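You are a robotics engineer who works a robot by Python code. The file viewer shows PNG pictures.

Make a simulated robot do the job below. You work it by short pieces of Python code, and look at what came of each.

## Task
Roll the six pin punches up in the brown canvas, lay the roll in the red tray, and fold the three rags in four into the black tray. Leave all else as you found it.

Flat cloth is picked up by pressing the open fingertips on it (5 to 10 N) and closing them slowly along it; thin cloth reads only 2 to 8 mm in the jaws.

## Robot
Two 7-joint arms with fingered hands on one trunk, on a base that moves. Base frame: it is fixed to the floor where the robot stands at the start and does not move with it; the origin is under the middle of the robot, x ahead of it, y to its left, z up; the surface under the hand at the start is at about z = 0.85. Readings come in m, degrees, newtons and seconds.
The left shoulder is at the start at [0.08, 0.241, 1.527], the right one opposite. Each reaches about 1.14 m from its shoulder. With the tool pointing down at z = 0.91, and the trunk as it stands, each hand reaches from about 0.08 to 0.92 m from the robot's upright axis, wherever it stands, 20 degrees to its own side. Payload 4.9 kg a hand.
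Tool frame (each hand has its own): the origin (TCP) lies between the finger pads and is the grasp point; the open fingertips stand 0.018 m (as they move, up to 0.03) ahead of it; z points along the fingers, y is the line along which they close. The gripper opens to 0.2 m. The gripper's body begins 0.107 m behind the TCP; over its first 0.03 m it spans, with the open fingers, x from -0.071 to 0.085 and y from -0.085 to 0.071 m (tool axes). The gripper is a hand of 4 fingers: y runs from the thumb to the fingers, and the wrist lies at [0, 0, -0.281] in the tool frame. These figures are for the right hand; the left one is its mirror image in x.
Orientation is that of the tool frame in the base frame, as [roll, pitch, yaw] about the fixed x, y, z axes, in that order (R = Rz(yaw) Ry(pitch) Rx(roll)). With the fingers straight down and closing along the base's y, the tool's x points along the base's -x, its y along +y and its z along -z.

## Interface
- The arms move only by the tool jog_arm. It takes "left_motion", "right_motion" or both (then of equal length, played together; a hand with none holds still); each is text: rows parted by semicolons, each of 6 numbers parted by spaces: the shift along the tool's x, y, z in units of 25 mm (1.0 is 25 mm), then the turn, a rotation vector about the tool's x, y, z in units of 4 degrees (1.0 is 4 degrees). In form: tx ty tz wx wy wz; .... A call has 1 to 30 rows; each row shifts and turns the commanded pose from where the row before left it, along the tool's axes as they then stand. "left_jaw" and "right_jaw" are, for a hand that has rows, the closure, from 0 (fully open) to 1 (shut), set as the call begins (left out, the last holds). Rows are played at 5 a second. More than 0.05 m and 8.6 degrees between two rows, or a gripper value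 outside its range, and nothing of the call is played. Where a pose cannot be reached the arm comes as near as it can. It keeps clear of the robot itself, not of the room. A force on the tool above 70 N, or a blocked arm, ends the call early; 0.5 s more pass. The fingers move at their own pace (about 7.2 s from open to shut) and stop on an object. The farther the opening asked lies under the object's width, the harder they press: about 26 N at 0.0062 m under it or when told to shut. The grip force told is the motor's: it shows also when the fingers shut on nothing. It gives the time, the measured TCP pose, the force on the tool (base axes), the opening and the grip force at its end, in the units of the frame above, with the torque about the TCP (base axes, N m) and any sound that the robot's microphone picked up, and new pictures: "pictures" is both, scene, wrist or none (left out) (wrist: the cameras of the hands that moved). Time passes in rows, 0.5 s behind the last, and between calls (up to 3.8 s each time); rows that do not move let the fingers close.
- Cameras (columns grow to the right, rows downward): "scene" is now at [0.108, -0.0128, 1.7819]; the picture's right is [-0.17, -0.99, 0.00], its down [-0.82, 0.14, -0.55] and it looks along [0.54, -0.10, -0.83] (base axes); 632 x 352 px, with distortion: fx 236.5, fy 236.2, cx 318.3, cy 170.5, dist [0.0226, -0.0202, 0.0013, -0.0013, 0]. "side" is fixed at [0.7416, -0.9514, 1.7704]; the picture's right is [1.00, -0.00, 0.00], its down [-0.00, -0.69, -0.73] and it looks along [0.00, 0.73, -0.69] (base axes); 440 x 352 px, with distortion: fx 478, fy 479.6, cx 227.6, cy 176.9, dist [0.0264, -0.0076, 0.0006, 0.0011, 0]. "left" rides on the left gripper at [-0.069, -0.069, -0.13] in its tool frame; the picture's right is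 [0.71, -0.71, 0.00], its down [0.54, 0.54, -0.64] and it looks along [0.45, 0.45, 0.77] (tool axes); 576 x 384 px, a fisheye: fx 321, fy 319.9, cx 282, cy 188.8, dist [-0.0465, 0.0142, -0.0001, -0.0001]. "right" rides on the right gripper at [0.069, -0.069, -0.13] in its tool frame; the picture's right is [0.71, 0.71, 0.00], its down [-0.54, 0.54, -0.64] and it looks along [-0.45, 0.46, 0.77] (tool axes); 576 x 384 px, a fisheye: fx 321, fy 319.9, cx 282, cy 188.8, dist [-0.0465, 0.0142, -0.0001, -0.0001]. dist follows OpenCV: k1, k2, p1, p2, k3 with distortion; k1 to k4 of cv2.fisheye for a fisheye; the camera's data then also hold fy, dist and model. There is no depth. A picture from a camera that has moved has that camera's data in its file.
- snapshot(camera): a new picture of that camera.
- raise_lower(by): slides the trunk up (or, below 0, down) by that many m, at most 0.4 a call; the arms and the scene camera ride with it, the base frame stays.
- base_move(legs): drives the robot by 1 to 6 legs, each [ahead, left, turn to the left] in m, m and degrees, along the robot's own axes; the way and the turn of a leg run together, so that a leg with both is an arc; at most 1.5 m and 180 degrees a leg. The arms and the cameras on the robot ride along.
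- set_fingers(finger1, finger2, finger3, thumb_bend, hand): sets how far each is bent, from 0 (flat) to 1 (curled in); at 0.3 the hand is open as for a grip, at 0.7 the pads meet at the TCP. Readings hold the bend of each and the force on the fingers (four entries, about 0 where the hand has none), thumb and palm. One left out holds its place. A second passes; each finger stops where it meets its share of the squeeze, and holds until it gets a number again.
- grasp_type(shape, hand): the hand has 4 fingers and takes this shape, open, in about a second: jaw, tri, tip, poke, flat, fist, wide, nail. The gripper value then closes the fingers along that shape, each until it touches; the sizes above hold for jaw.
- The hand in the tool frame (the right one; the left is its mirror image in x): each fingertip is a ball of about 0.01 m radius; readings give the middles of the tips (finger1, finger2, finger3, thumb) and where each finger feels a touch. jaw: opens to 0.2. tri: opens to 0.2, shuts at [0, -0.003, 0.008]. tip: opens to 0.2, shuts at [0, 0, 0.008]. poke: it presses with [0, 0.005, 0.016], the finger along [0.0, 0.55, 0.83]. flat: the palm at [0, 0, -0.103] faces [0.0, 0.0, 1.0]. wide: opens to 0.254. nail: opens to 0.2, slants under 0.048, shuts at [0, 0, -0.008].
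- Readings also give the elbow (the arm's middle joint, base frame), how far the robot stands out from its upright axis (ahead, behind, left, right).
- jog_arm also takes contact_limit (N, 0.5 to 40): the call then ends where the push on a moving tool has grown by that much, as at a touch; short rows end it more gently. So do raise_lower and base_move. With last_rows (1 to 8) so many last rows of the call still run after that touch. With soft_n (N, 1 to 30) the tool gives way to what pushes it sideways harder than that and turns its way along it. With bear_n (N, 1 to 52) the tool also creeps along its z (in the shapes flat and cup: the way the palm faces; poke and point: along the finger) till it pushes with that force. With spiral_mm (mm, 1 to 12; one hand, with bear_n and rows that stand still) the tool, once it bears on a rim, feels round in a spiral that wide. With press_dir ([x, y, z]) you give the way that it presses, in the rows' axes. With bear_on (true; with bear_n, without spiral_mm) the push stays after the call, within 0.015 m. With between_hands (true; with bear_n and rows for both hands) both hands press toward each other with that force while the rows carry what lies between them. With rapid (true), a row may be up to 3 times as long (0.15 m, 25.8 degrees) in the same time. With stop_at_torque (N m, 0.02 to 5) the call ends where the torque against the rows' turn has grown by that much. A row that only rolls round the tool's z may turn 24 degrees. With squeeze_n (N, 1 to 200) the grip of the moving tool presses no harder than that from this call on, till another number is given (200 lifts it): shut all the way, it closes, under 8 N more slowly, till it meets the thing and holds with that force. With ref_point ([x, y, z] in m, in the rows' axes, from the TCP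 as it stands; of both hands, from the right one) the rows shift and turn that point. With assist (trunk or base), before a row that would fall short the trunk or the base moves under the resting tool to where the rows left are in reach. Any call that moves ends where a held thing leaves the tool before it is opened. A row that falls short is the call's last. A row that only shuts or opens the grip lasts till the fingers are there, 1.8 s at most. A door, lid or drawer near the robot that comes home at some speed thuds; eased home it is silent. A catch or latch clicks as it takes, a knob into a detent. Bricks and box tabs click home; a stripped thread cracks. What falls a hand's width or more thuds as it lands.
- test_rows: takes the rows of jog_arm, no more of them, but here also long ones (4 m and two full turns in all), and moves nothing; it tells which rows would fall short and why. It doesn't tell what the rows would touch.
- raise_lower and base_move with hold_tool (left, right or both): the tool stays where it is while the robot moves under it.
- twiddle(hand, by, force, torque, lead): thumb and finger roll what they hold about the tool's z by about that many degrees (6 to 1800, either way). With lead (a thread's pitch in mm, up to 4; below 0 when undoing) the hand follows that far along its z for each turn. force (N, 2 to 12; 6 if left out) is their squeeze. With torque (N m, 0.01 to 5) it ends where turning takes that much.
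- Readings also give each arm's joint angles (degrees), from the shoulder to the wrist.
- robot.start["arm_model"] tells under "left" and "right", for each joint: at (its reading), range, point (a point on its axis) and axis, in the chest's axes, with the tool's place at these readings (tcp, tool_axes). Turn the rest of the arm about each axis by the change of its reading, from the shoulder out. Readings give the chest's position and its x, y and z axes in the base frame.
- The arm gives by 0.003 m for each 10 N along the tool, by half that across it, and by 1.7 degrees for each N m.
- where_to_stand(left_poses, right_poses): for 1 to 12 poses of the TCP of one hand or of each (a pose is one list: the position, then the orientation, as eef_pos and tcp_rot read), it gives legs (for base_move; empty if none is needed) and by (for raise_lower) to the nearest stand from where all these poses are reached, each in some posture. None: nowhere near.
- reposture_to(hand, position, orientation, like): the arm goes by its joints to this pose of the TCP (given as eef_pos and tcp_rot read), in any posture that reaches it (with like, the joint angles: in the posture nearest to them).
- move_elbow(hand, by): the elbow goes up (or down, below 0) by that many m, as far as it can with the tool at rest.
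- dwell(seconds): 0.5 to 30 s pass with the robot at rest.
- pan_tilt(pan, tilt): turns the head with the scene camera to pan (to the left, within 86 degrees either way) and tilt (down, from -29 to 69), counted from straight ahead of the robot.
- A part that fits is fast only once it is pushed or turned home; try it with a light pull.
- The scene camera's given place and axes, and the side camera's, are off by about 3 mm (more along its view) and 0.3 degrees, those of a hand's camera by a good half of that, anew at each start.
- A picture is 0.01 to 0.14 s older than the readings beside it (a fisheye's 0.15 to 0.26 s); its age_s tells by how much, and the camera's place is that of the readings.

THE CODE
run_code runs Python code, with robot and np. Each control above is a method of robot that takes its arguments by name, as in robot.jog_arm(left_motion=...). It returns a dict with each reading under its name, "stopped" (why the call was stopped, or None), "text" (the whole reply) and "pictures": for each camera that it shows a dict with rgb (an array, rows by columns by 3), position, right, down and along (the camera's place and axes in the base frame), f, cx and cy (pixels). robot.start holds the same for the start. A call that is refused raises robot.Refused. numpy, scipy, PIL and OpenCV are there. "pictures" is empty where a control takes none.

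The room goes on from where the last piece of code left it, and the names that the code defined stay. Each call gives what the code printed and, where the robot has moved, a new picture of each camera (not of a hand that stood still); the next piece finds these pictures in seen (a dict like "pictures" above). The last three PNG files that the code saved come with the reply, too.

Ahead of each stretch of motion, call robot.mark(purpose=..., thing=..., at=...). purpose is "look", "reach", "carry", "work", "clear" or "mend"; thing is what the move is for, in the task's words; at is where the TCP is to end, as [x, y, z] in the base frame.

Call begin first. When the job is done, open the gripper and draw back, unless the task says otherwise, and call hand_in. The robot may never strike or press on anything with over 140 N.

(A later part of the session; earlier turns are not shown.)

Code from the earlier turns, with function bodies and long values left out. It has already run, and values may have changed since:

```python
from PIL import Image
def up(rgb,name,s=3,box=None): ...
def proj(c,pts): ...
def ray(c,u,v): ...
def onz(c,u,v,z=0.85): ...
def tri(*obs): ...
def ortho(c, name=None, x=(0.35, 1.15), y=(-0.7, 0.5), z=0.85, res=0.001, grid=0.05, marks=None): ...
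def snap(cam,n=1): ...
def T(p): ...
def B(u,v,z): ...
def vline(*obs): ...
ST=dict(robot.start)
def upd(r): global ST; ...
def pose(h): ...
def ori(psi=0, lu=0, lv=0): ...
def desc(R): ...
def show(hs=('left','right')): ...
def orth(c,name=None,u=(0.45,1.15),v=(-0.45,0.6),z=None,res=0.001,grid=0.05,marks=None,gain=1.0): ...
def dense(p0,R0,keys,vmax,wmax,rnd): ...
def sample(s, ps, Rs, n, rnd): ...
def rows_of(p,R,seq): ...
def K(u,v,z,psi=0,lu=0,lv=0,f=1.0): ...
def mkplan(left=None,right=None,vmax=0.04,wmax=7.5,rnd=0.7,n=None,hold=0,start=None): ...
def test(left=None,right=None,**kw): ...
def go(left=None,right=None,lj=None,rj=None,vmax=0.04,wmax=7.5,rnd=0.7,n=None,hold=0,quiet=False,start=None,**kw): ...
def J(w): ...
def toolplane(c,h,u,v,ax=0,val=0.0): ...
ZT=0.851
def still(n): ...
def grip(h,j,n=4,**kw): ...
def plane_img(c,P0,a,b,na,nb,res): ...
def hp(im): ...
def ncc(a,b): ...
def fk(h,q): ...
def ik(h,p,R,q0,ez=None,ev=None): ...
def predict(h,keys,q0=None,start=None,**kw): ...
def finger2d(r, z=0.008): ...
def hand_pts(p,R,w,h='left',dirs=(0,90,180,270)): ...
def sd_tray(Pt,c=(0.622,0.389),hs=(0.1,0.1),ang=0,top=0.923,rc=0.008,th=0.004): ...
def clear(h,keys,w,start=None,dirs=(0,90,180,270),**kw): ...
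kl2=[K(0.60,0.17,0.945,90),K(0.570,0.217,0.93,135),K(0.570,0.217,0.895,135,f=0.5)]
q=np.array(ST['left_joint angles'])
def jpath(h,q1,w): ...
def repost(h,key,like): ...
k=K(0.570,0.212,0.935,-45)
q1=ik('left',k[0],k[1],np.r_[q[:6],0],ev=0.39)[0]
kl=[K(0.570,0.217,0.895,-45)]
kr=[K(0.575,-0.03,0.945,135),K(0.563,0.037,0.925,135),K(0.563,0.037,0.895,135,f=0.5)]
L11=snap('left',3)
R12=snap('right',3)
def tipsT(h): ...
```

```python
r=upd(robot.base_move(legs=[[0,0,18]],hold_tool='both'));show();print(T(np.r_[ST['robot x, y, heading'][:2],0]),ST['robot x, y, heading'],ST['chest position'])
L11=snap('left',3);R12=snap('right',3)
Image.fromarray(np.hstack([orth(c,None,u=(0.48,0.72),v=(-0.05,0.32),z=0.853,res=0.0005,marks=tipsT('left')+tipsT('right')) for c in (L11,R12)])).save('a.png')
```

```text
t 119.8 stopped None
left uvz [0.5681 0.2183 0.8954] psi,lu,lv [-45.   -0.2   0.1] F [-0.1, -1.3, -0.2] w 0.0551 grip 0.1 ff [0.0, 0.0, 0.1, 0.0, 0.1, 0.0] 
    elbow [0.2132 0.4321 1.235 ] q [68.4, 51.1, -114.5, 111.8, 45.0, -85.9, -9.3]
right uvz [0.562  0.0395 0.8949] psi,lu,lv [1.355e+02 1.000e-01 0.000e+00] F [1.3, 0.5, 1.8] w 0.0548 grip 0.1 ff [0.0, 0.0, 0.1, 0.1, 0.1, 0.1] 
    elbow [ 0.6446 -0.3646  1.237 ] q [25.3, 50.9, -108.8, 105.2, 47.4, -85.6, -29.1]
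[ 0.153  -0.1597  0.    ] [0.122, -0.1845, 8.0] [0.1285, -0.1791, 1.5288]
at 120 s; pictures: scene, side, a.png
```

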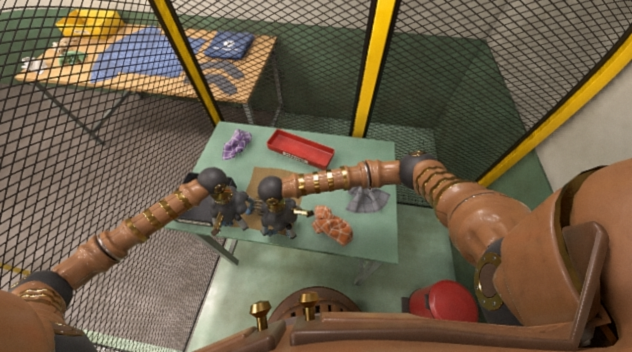

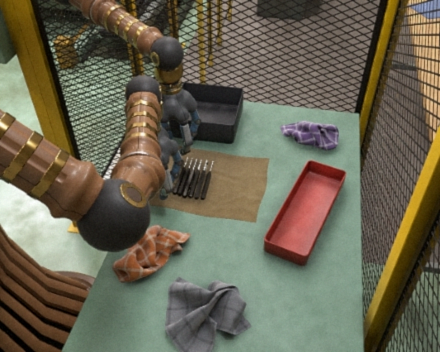

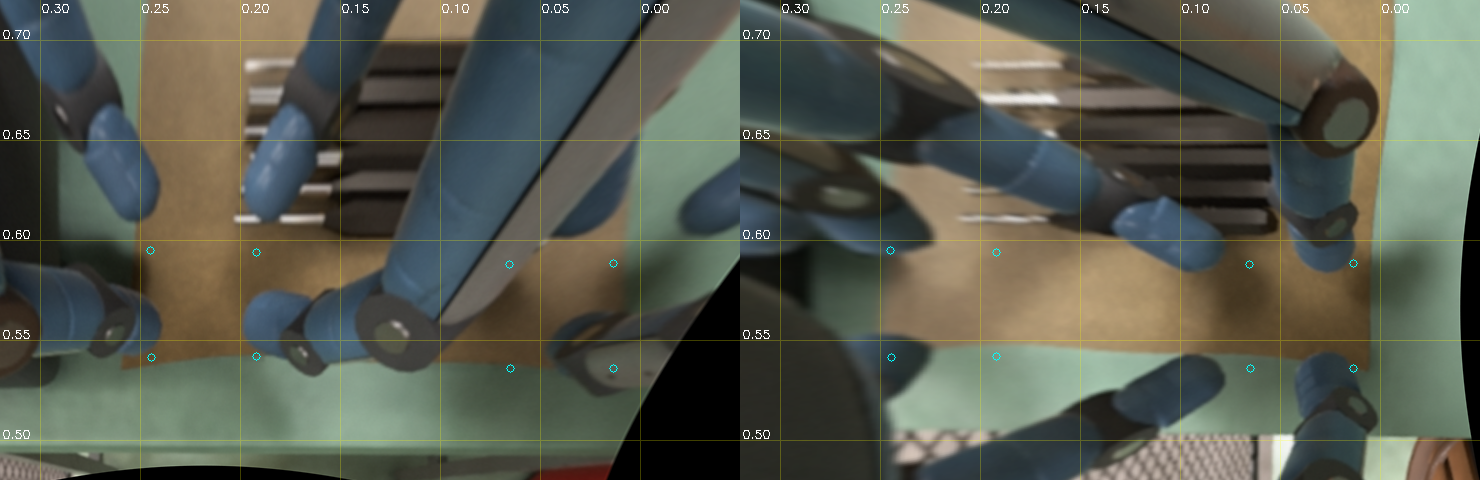

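```python
r=go(left=[K(0.572,0.216,0.874,-45)],right=[K(0.570,0.036,0.874,135)],vmax=0.01,rnd=0.4)
r=upd(robot.jog_arm(left_motion=still(4),right_motion=still(4),bear_n=7));show();print(r['text'][-500:])
print(tipsT('left'),tipsT('right'))
```

```text
t 121.1 stopped None
left uvz [0.5723 0.2155 0.8743] psi,lu,lv [-45.   -0.3   0.1] F [0.1, -1.4, 0.5] w 0.0551 grip 0.0 ff [0.0, 0.4, 0.0, 0.1, 0.0, 0.1] 
    elbow [0.2166 0.4246 1.228 ] q [67.7, 49.9, -115.2, 109.0, 43.9, -84.0, -9.9]
right uvz [0.5699 0.0357 0.8739] psi,lu,lv [1.35e+02 1.00e-01 1.00e-01] F [-0.8, 1.2, 2.0] w 0.0551 grip 0.0 ff [0.1, 0.0, 0.8, 0.1, 0.0, 0.1] 
    elbow [ 0.64   -0.3675  1.231 ] q [25.8, 50.1, -109.7, 102.6, 46.6, -83.5, -30.4]
    err left [ 0.0003 -0.0005  0.0003] 0.32 rows 4
    err right [-0.0001 -0.0003 -0.0001] 0.2 rows 4
    ["left joints allow a turn about the tool's z of: [200.0, -220.0]", "right joints allow a turn about the tool's z of: [240.0, -170.0]", 'stops so far: 1']
t 122.5 stopped None
left uvz [0.5721 0.2161 0.8696] psi,lu,lv [-44.9  -0.3  -0. ] F [-0.5, -1.3, 8.6] w 0.0545 grip 0.1 ff [0.0, 0.1, 0.0, 0.1, 0.1, 0.0] 
    elbow [0.2169 0.4226 1.226 ] q [67.6, 49.7, -115.5, 108.3, 43.5, -83.5, -10.1]
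right uvz [0.5693 0.036  0.8696] psi,lu,lv [135.   0.  -0.] F [0.4, 0.8, 4.0] w 0.0554 grip 0.0 ff [0.0, 0.1, 1.0, 0.1, 0.1, 0.0] 
    elbow [ 0.6389 -0.3667  1.23  ] q [25.7, 49.8, -109.9, 102.0, 46.2, -83.1, -30.5]
 -109.9, 102.0, 46.2, -83.1, -30.5]
right_elbow: [0.563, -0.475, 1.23]
left joints allow a turn about the tool's z of: [190.0, -220.0]
right joints allow a turn about the tool's z of: [240.0, -170.0]
trunk travel left (down, up): [-0.547, 0.293]
robot x, y, heading: [0.122, -0.1845, 7.9]
stands out: [0.6, 0.3, 0.62, 0.41]
chest position: [0.1272, -0.1795, 1.529]
chest axes: [[0.9909, 0.1347, -0.0029], [-0.1347, 0.9909, -0.0009], [0.0028, 0.0013, 1.0]]
head pan, tilt: [-9.9, 56.3]
stops so far: 1
[array([0.5467, 0.191 , 0.8611]), array([0.598 , 0.1897, 0.8617]), array([0.5988, 0.2427, 0.8619]), array([0.5452, 0.242 , 0.8615])] [array([0.5432, 0.01  , 0.8618]), array([0.5437, 0.0614, 0.8616]), array([0.5955, 0.0617, 0.8614]), array([0.5955, 0.0097, 0.8619])]
at 123 s; pictures: scene, right, left, side
```

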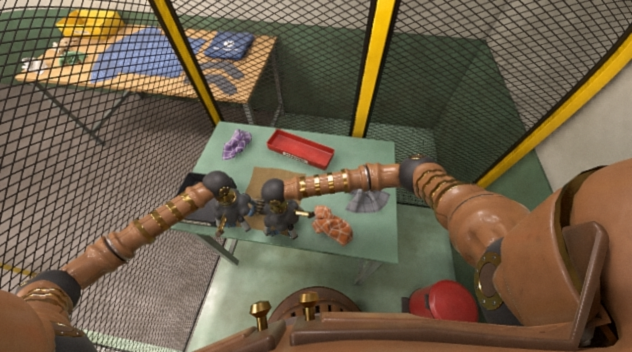

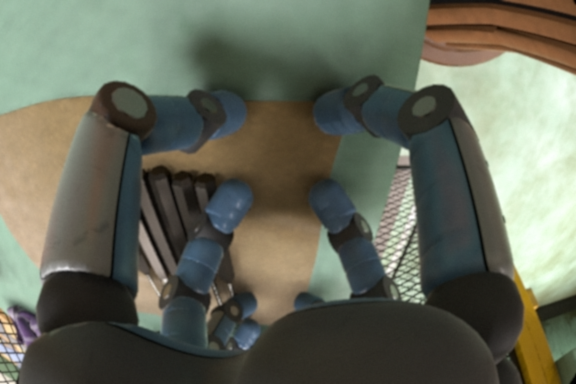

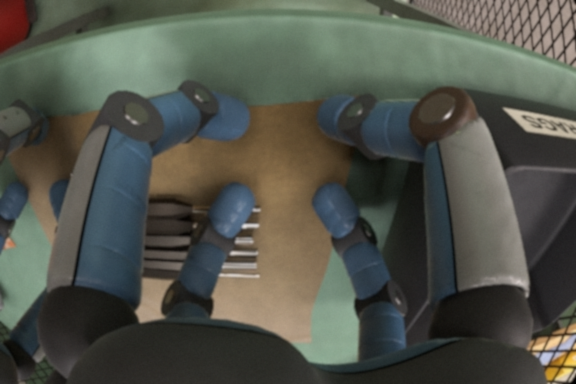

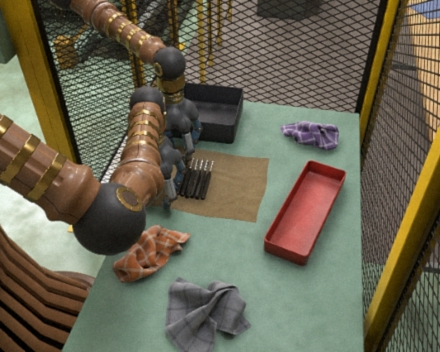

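```python
robot.mark(purpose='work',thing='brown canvas',at=list(B(0.705,0.216,0.885)))
def shiftkeys(h,du=0,dv=0,dz=0):
    p,R=pose(h);return [(p+B(du,dv,dz),R)]
r=go(left=shiftkeys('left',0.012),right=shiftkeys('right',0.012),lj=1,rj=1,n=6,rnd=0,hold=3,bear_n=7,squeeze_n=200)
print(ST['left_fingertips'],ST['right_fingertips'])
up(np.hstack([snap('left',2)['rgb'][40:300,130:440],snap('right',2)['rgb'][40:300,130:440]]),'a.png',2.5)
```

```text
t 125.4 stopped None
left uvz [0.5836 0.216  0.8718] psi,lu,lv [-44.9  -0.2   0.1] F [-1.0, -1.5, 11.6] w 0.0033 grip 17.8 ff [0.0, 0.1, 0.0, 0.1, 2.9, 0.0] 
    elbow [0.2275 0.4205 1.226 ] q [65.9, 49.6, -113.7, 107.0, 44.3, -83.9, -10.4]
right uvz [0.5826 0.0361 0.8703] psi,lu,lv [ 1.35e+02 -0.00e+00  1.00e-01] F [0.6, 1.9, 3.2] w 0.0073 grip 25.6 ff [3.2, 0.0, 0.1, 0.0, 0.1, 0.1] 
    elbow [ 0.642  -0.3671  1.233 ] q [25.8, 50.4, -109.2, 101.0, 47.0, -82.7, -31.9]
    err left [-0.0005 -0.      0.0022] 0.1 rows 9
    err right [0.0013 0.0001 0.0007] 0.14 rows 9
    ["left joints allow a turn about the tool's z of: [190.0, -230.0]", "right joints allow a turn about the tool's z of: [240.0, -170.0]", 'stops so far: 1']
[[-0.0289, 0.0004, 0.0079], [-0.0013, 0.0193, 0.0088], [0.0163, 0.0043, 0.0097], [0.0001, -0.0059, 0.0115]] [[0.0123, 0.0049, 0.0086], [0.0003, 0.0214, 0.0049], [-0.0118, 0.0019, 0.0074], [0.0, -0.0092, 0.0084]]
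at 126 s; pictures: scene, right, left, side, a.png
```

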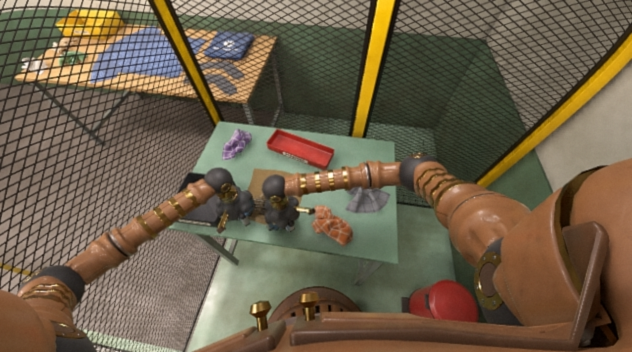

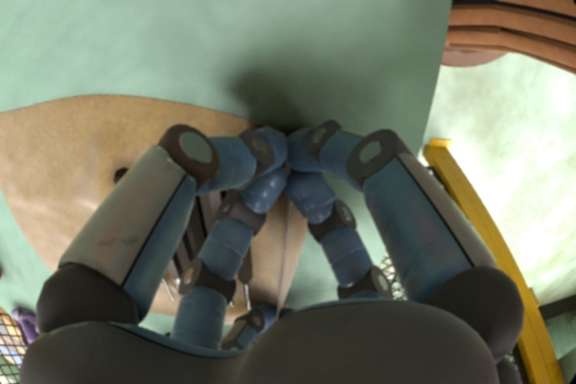

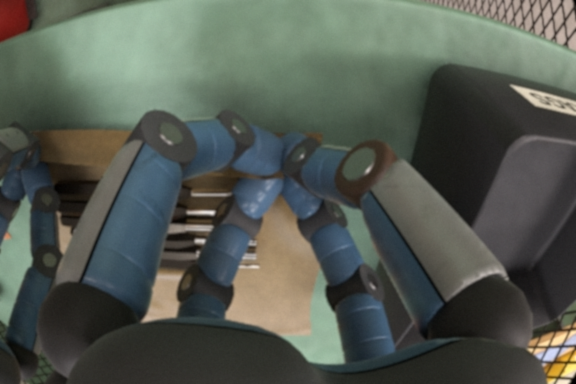

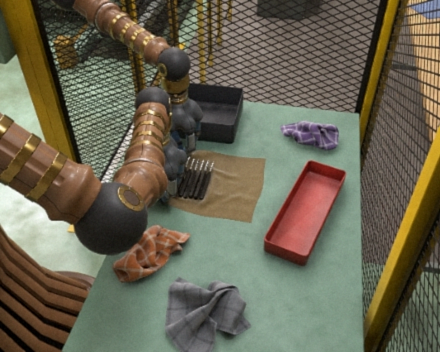

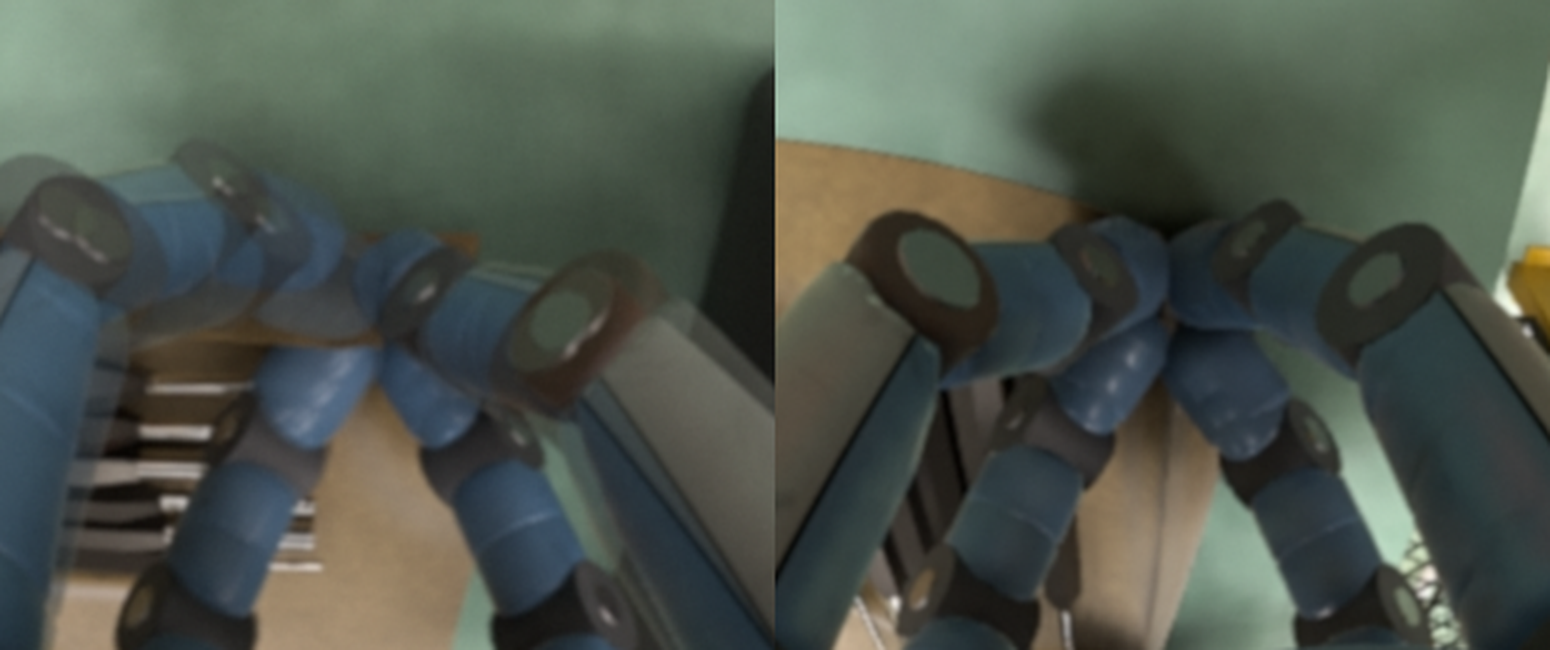

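```python
def pair(name='a.png',box=(130,40,440,300),s=2.5):
    a=snap('left');b=snap('right')
    up(np.hstack([a['rgb'][box[1]:box[3],box[0]:box[2]],b['rgb'][box[1]:box[3],box[0]:box[2]]]),name,s);return a,b
a,b=pair()
up(snap('side',3)['rgb'],'b.png',6,(120,110,300,240))
```

```text
at 126 s; pictures: a.png, b.png
```

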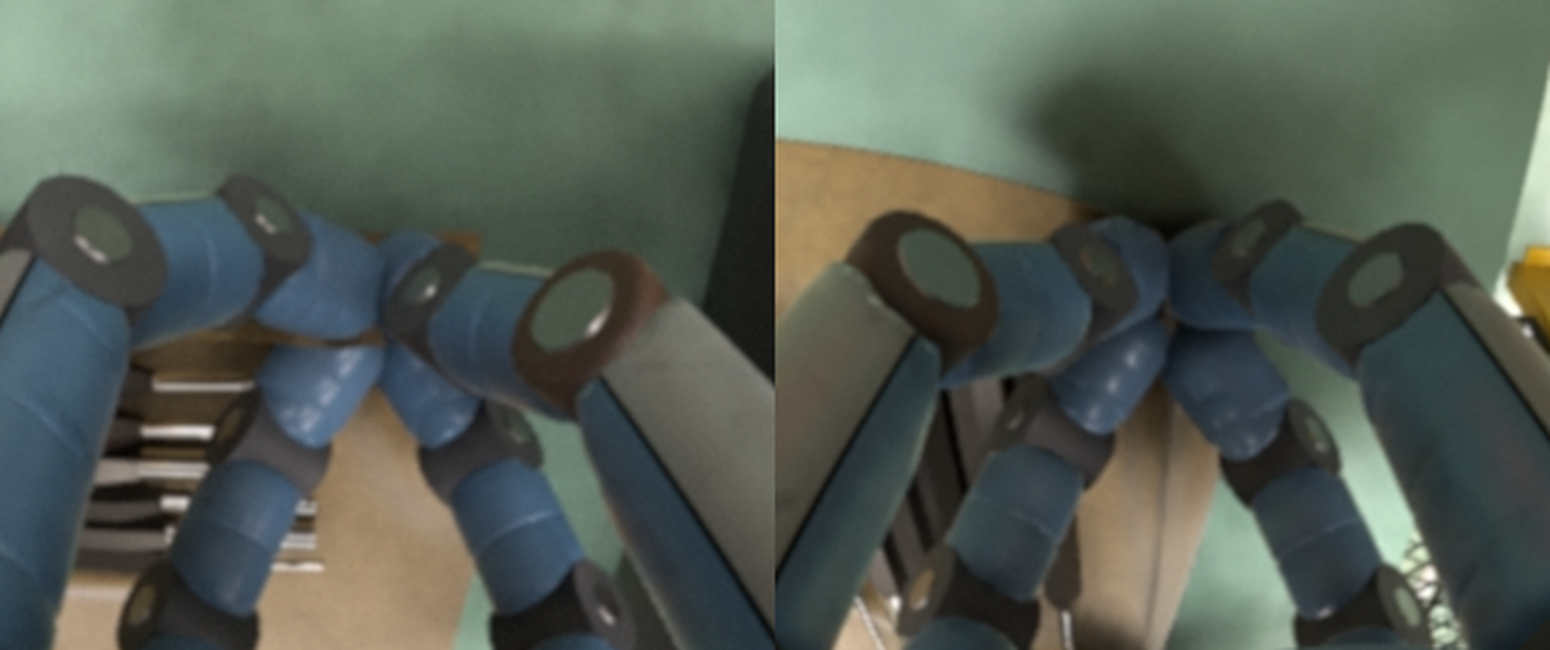

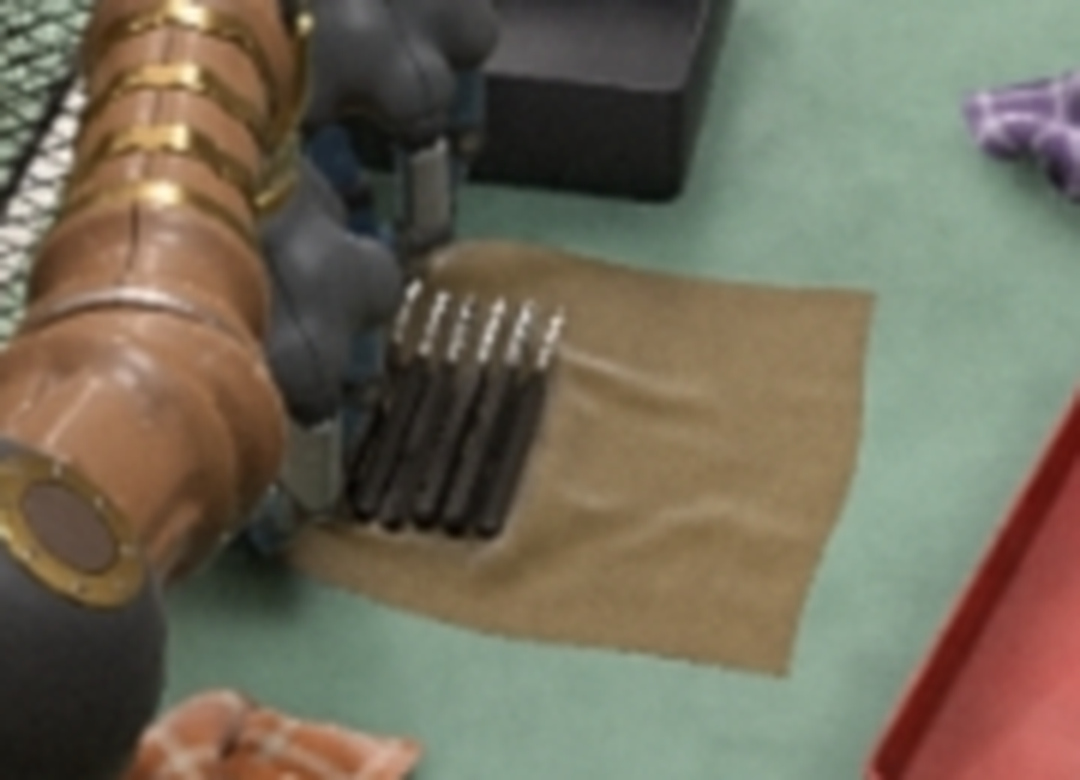

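```python
r=go(left=[K(0.592,0.212,0.897,-45)],right=[K(0.592,0.04,0.897,135)],vmax=0.006,rnd=0.5)
print(ST['left_fingertips'],ST['right_fingertips'])
a,b=pair()
up(snap('side',3)['rgb'],'b.png',6,(120,110,300,240))
```

```text
t 127.6 stopped None
left uvz [0.5924 0.2118 0.8926] psi,lu,lv [-45.   -0.1   0.1] F [0.8, -1.1, -0.5] w 0.003 grip 26.3 ff [0.0, 0.1, 0.0, 0.0, 0.0, 0.0] 
    elbow [0.2362 0.423  1.231 ] q [64.5, 50.1, -111.5, 108.6, 45.5, -86.2, -9.6]
right uvz [0.5914 0.0396 0.8949] psi,lu,lv [1.349e+02 1.000e-01 1.000e-01] F [1.4, 2.1, -0.4] w 0.0066 grip 25.6 ff [0.0, 0.0, 0.0, 0.0, 0.1, 0.1] 
    elbow [ 0.6492 -0.3678  1.242 ] q [25.7, 51.7, -107.2, 102.7, 48.7, -84.9, -31.9]
    err left [ 0.0004 -0.0002 -0.0044] 0.1 rows 6
    err right [-0.0006 -0.0004 -0.0021] 0.22 rows 6
    ["left joints allow a turn about the tool's z of: [190.0, -230.0]", "right joints allow a turn about the tool's z of: [240.0, -160.0]", 'stops so far: 1']
[[-0.0133, -0.0008, 0.001], [-0.0005, 0.012, 0.0067], [0.0133, 0.0038, 0.0092], [0.0004, -0.0055, 0.0093]] [[0.0111, 0.0053, 0.0087], [-0.0002, 0.0173, 0.0027], [-0.0103, 0.0022, 0.0066], [0.0006, -0.0081, 0.0071]]
at 128 s; pictures: scene, right, left, side, a.png, b.png
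```

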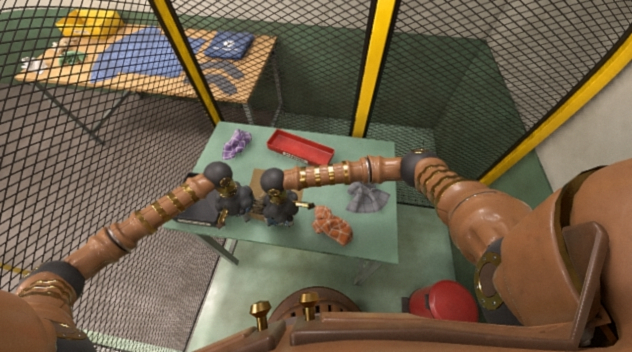

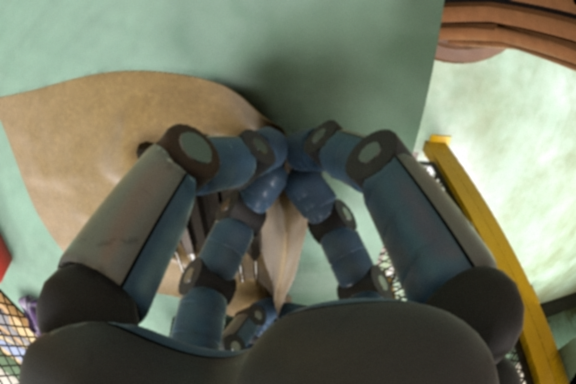

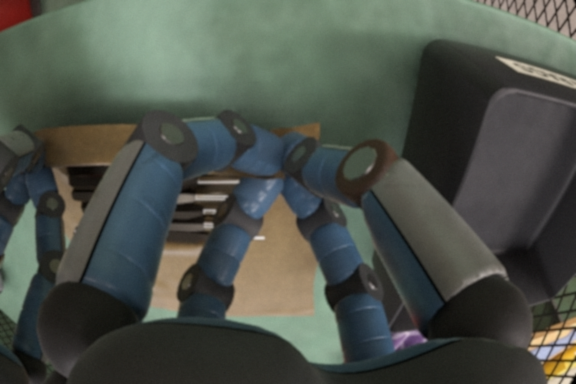

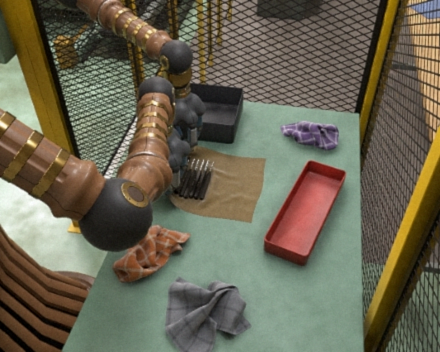

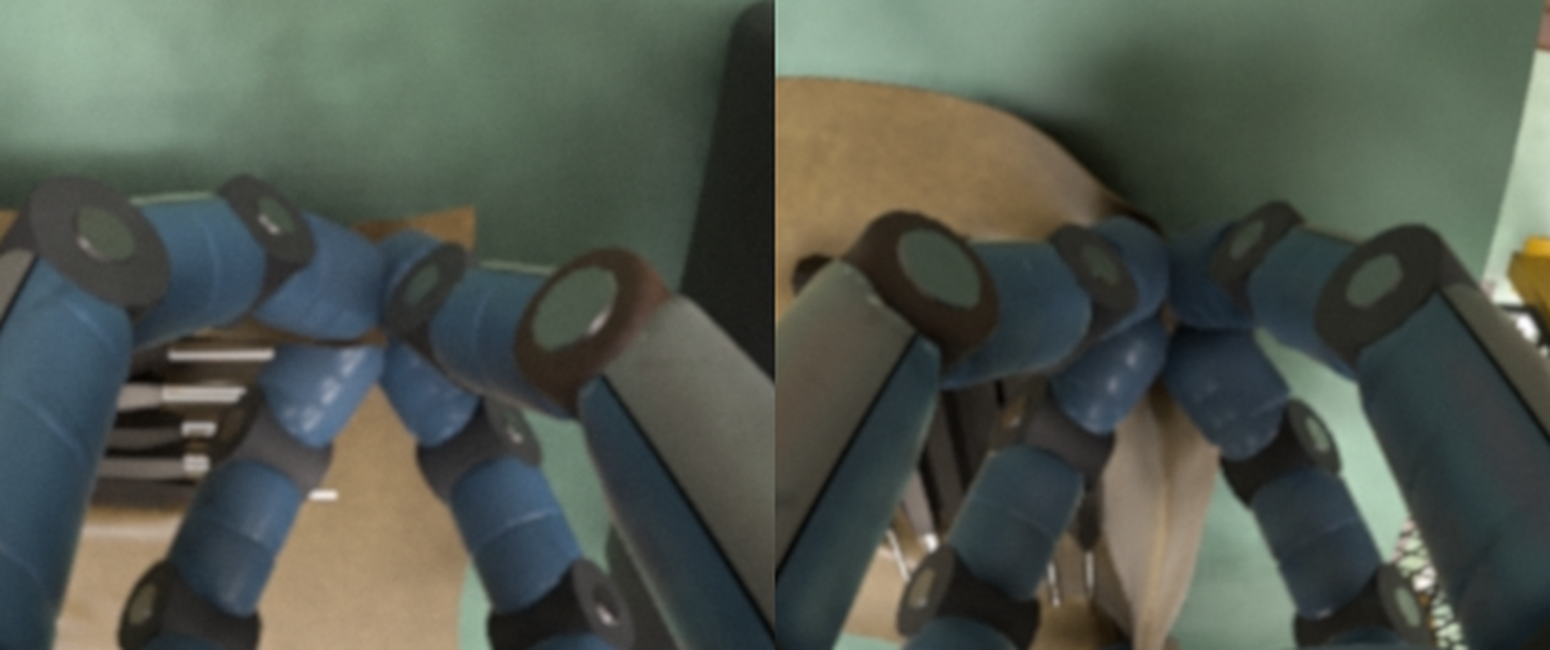

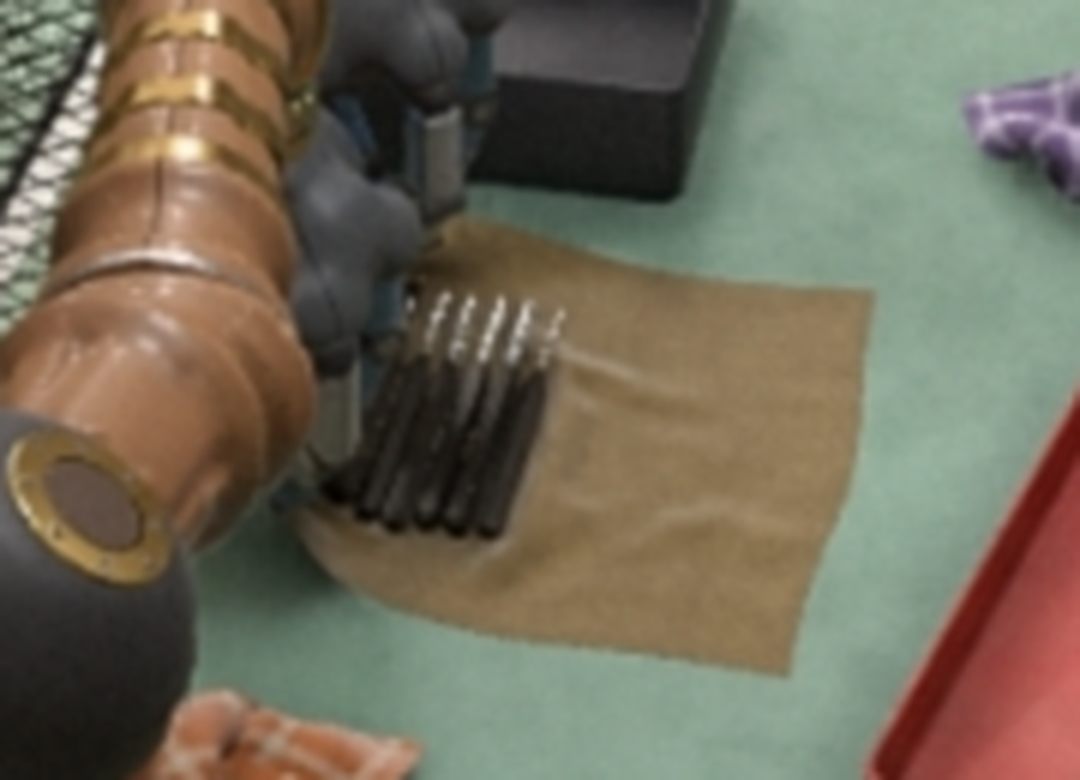

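```python
r=go(left=[K(0.608,0.21,0.915,-45),K(0.635,0.21,0.94,-45)],right=[K(0.608,0.04,0.917,135),K(0.635,0.04,0.942,135)],vmax=0.008,rnd=0.7)
a,b=pair(box=(60,20,500,340),s=1.8)
up(snap('side',3)['rgb'],'b.png',6,(120,110,300,240))
```

```text
t 129.9 stopped None
left uvz [0.6348 0.2102 0.9394] psi,lu,lv [-45.   -0.1   0.1] F [0.1, -1.5, 0.5] w 0.003 grip 26.2 ff [0.0, 0.1, 0.1, 0.0, 0.0, 0.0] 
    elbow [0.2758 0.4231 1.245 ] q [58.2, 51.9, -103.5, 107.5, 49.7, -90.4, -9.2]
right uvz [0.6347 0.0395 0.9421] psi,lu,lv [ 1.35e+02 -1.00e-01 -2.00e-01] F [-0.6, 0.4, 0.2] w 0.0066 grip 26.0 ff [0.1, 0.0, 0.0, 0.0, 0.1, 0.0] 
    elbow [ 0.6689 -0.3754  1.267 ] q [26.7, 55.3, -102.8, 103.8, 53.0, -87.3, -34.9]
    err left [-0.0002  0.0002 -0.0006] 0.1 rows 10
    err right [-0.0003 -0.0005  0.0001] 0.22 rows 10
    ["left joints allow a turn about the tool's z of: [180.0, -220.0]", "right joints allow a turn about the tool's z of: [250.0, -150.0]", 'stops so far: 1']
at 130 s; pictures: scene, right, left, side, a.png, b.png
```

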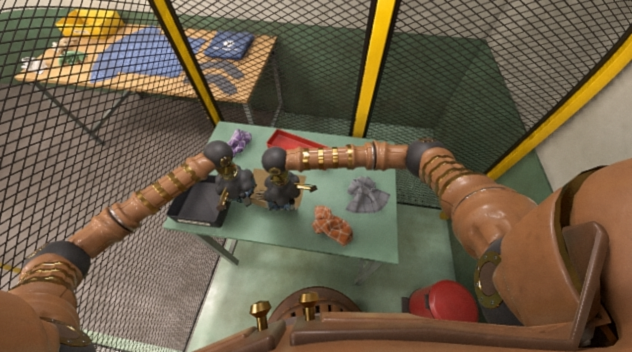

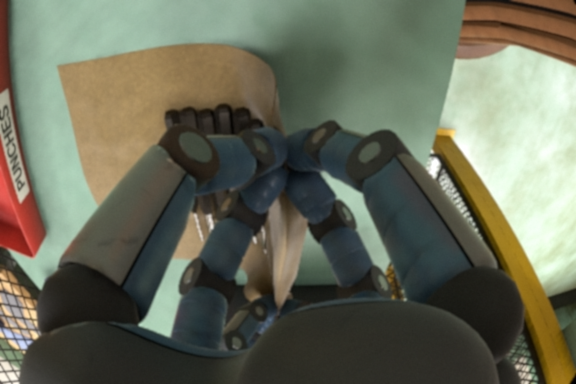

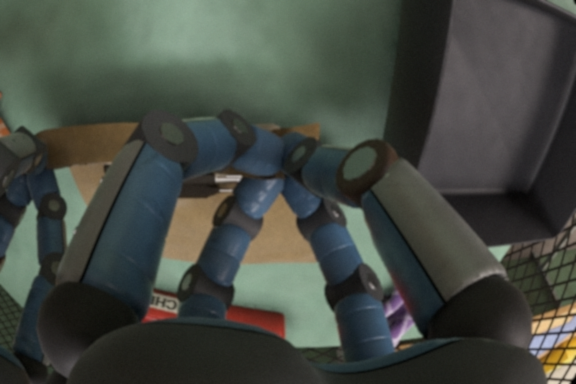

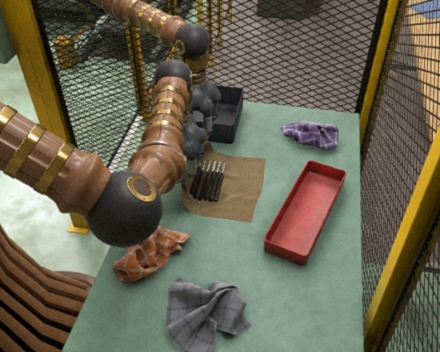

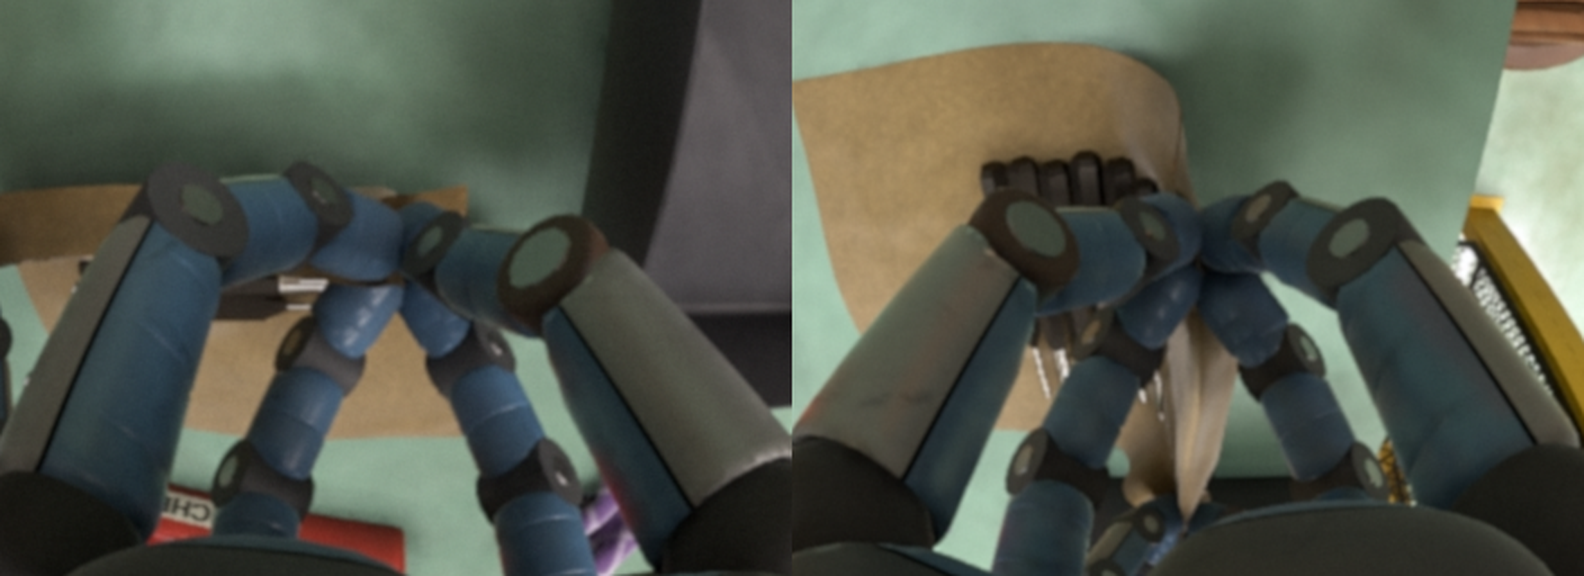

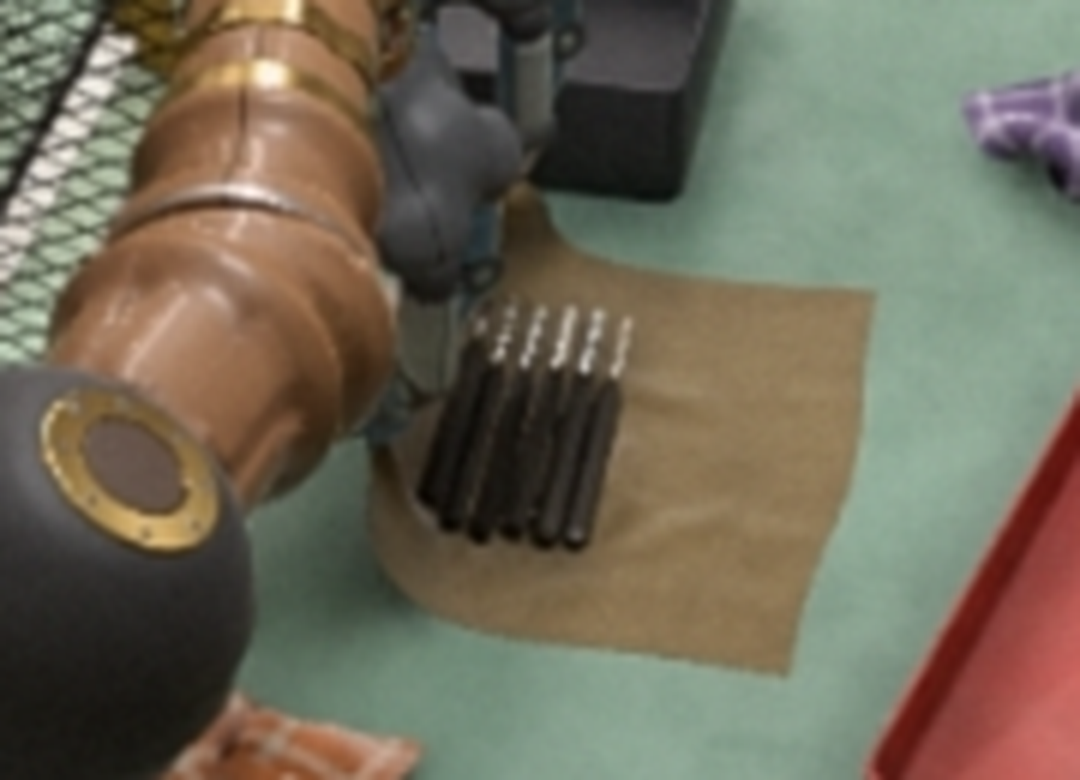

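```python
def both(path,vl,vr,psl=-45,psr=135):
    return dict(left=[K(u,vl,z,psl) for u,z in path],right=[K(u,vr,z,psr) for u,z in path])
kk=both([(0.69,0.938),(0.735,0.917),(0.762,0.897)],0.214,0.036)
clear('left',kk['left'],0.005);predict('left',kk['left']);predict('right',kk['right'])
r=go(**kk,vmax=0.012,rnd=0.8)
a,b=pair(box=(60,20,500,340),s=1.8)
up(snap('side',3)['rgb'],'b.png',6,(140,110,320,240))
```

```text
left clearance mm black,red,table,lfence,bfence [ 25.6 122.   27.5 291.1 308.1] at rows [5 5 5 5 5]
left pred elbow v range 0.3722 0.421 end [0.3873 0.3722 1.2594] q [ 38.  53. -93.  80.  54. -82. -17.] maxerr 0.0
right pred elbow v range -0.3742 -0.3569 end [ 0.6771 -0.3569  1.2806] q [ 24.  57. -99.  83.  58. -79. -52.] maxerr 0.0
t 133.8 stopped None
left uvz [0.7621 0.2136 0.8964] psi,lu,lv [-45.    0.2  -0.4] F [-1.0, -1.9, -0.7] w 0.003 grip 25.8 ff [0.0, 0.1, 0.0, 0.0, 0.1, 0.0] 
    elbow [0.3836 0.3726 1.257 ] q [38.8, 53.0, -92.9, 81.8, 53.1, -82.9, -16.7]
right uvz [0.762  0.0364 0.8969] psi,lu,lv [ 1.35e+02 -1.00e-01 -2.00e-01] F [0.3, 1.4, 2.4] w 0.0066 grip 26.2 ff [0.0, 0.0, 0.0, 0.1, 0.0, 0.1] 
    elbow [ 0.6797 -0.3623  1.281 ] q [24.5, 57.4, -99.5, 84.5, 57.5, -78.6, -50.9]
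    err left [ 0.0001 -0.0004 -0.0006] 0.41 rows 14
    err right [-0.      0.0004 -0.0001] 0.22 rows 14
    ["left joints allow a turn about the tool's z of: [160.0, -220.0]", "right joints allow a turn about the tool's z of: [250.0, -130.0]", 'stops so far: 1']
at 134 s; pictures: scene, right, left, side, a.png, b.png
```

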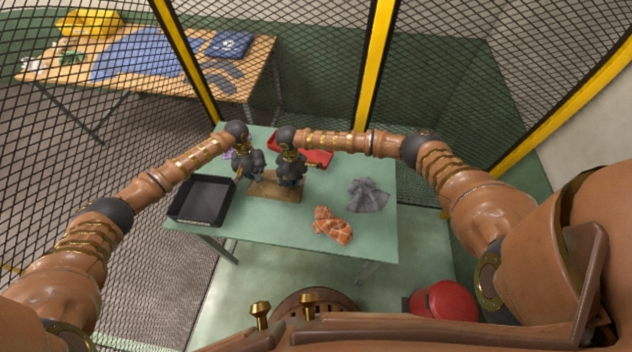

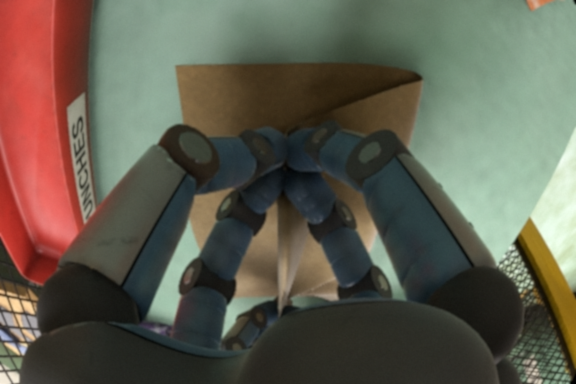

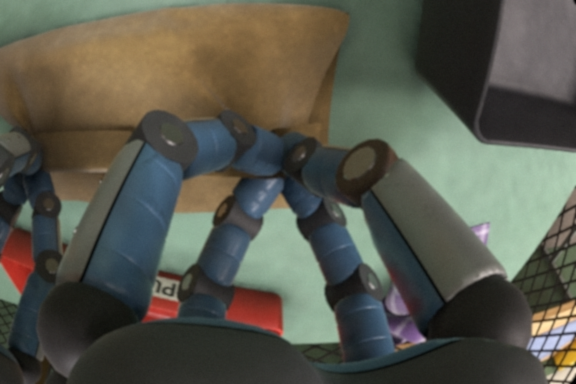

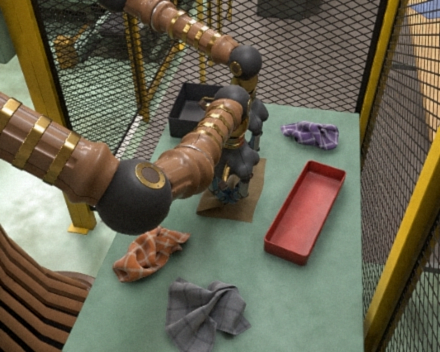

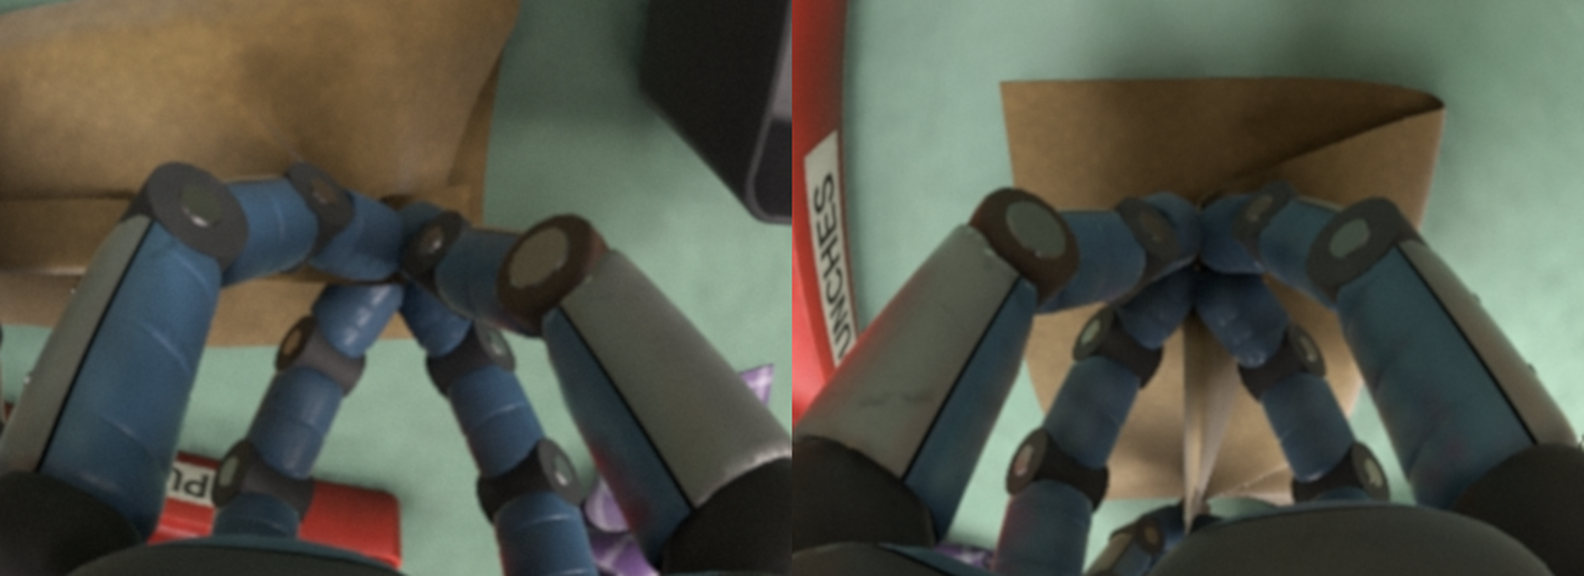

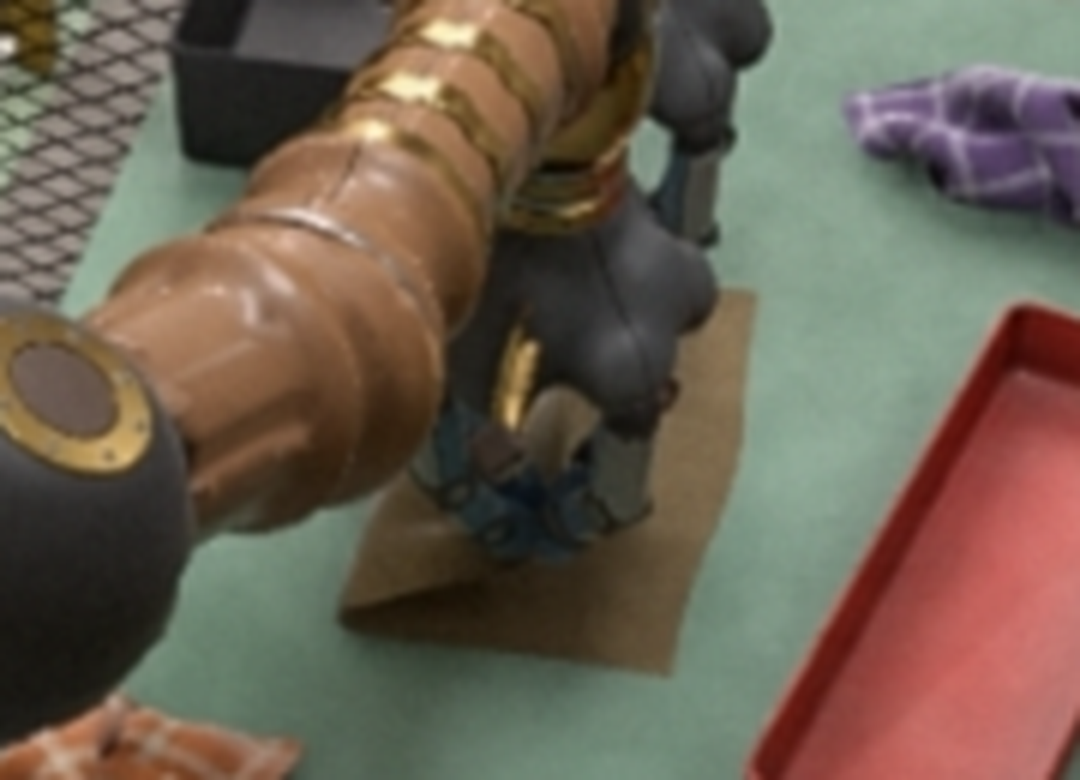

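```python
L12=snap('left',5);R13=snap('right',5)
def gam(rgb,g=0.6): return (255*(rgb/255.)**g).astype(np.uint8)
up(gam(L12['rgb']),'a.png',4.5,(0,0,360,260))
up(gam(R13['rgb']),'b.png',4,(150,40,450,330))
Image.fromarray(np.hstack([orth(c,None,u=(0.6,0.87),v=(-0.05,0.32),z=0.856,res=0.0005,gain=1.3) for c in (L12,R13)])).save('c.png')
```

```text
at 134 s; pictures: a.png, b.png, c.png
```

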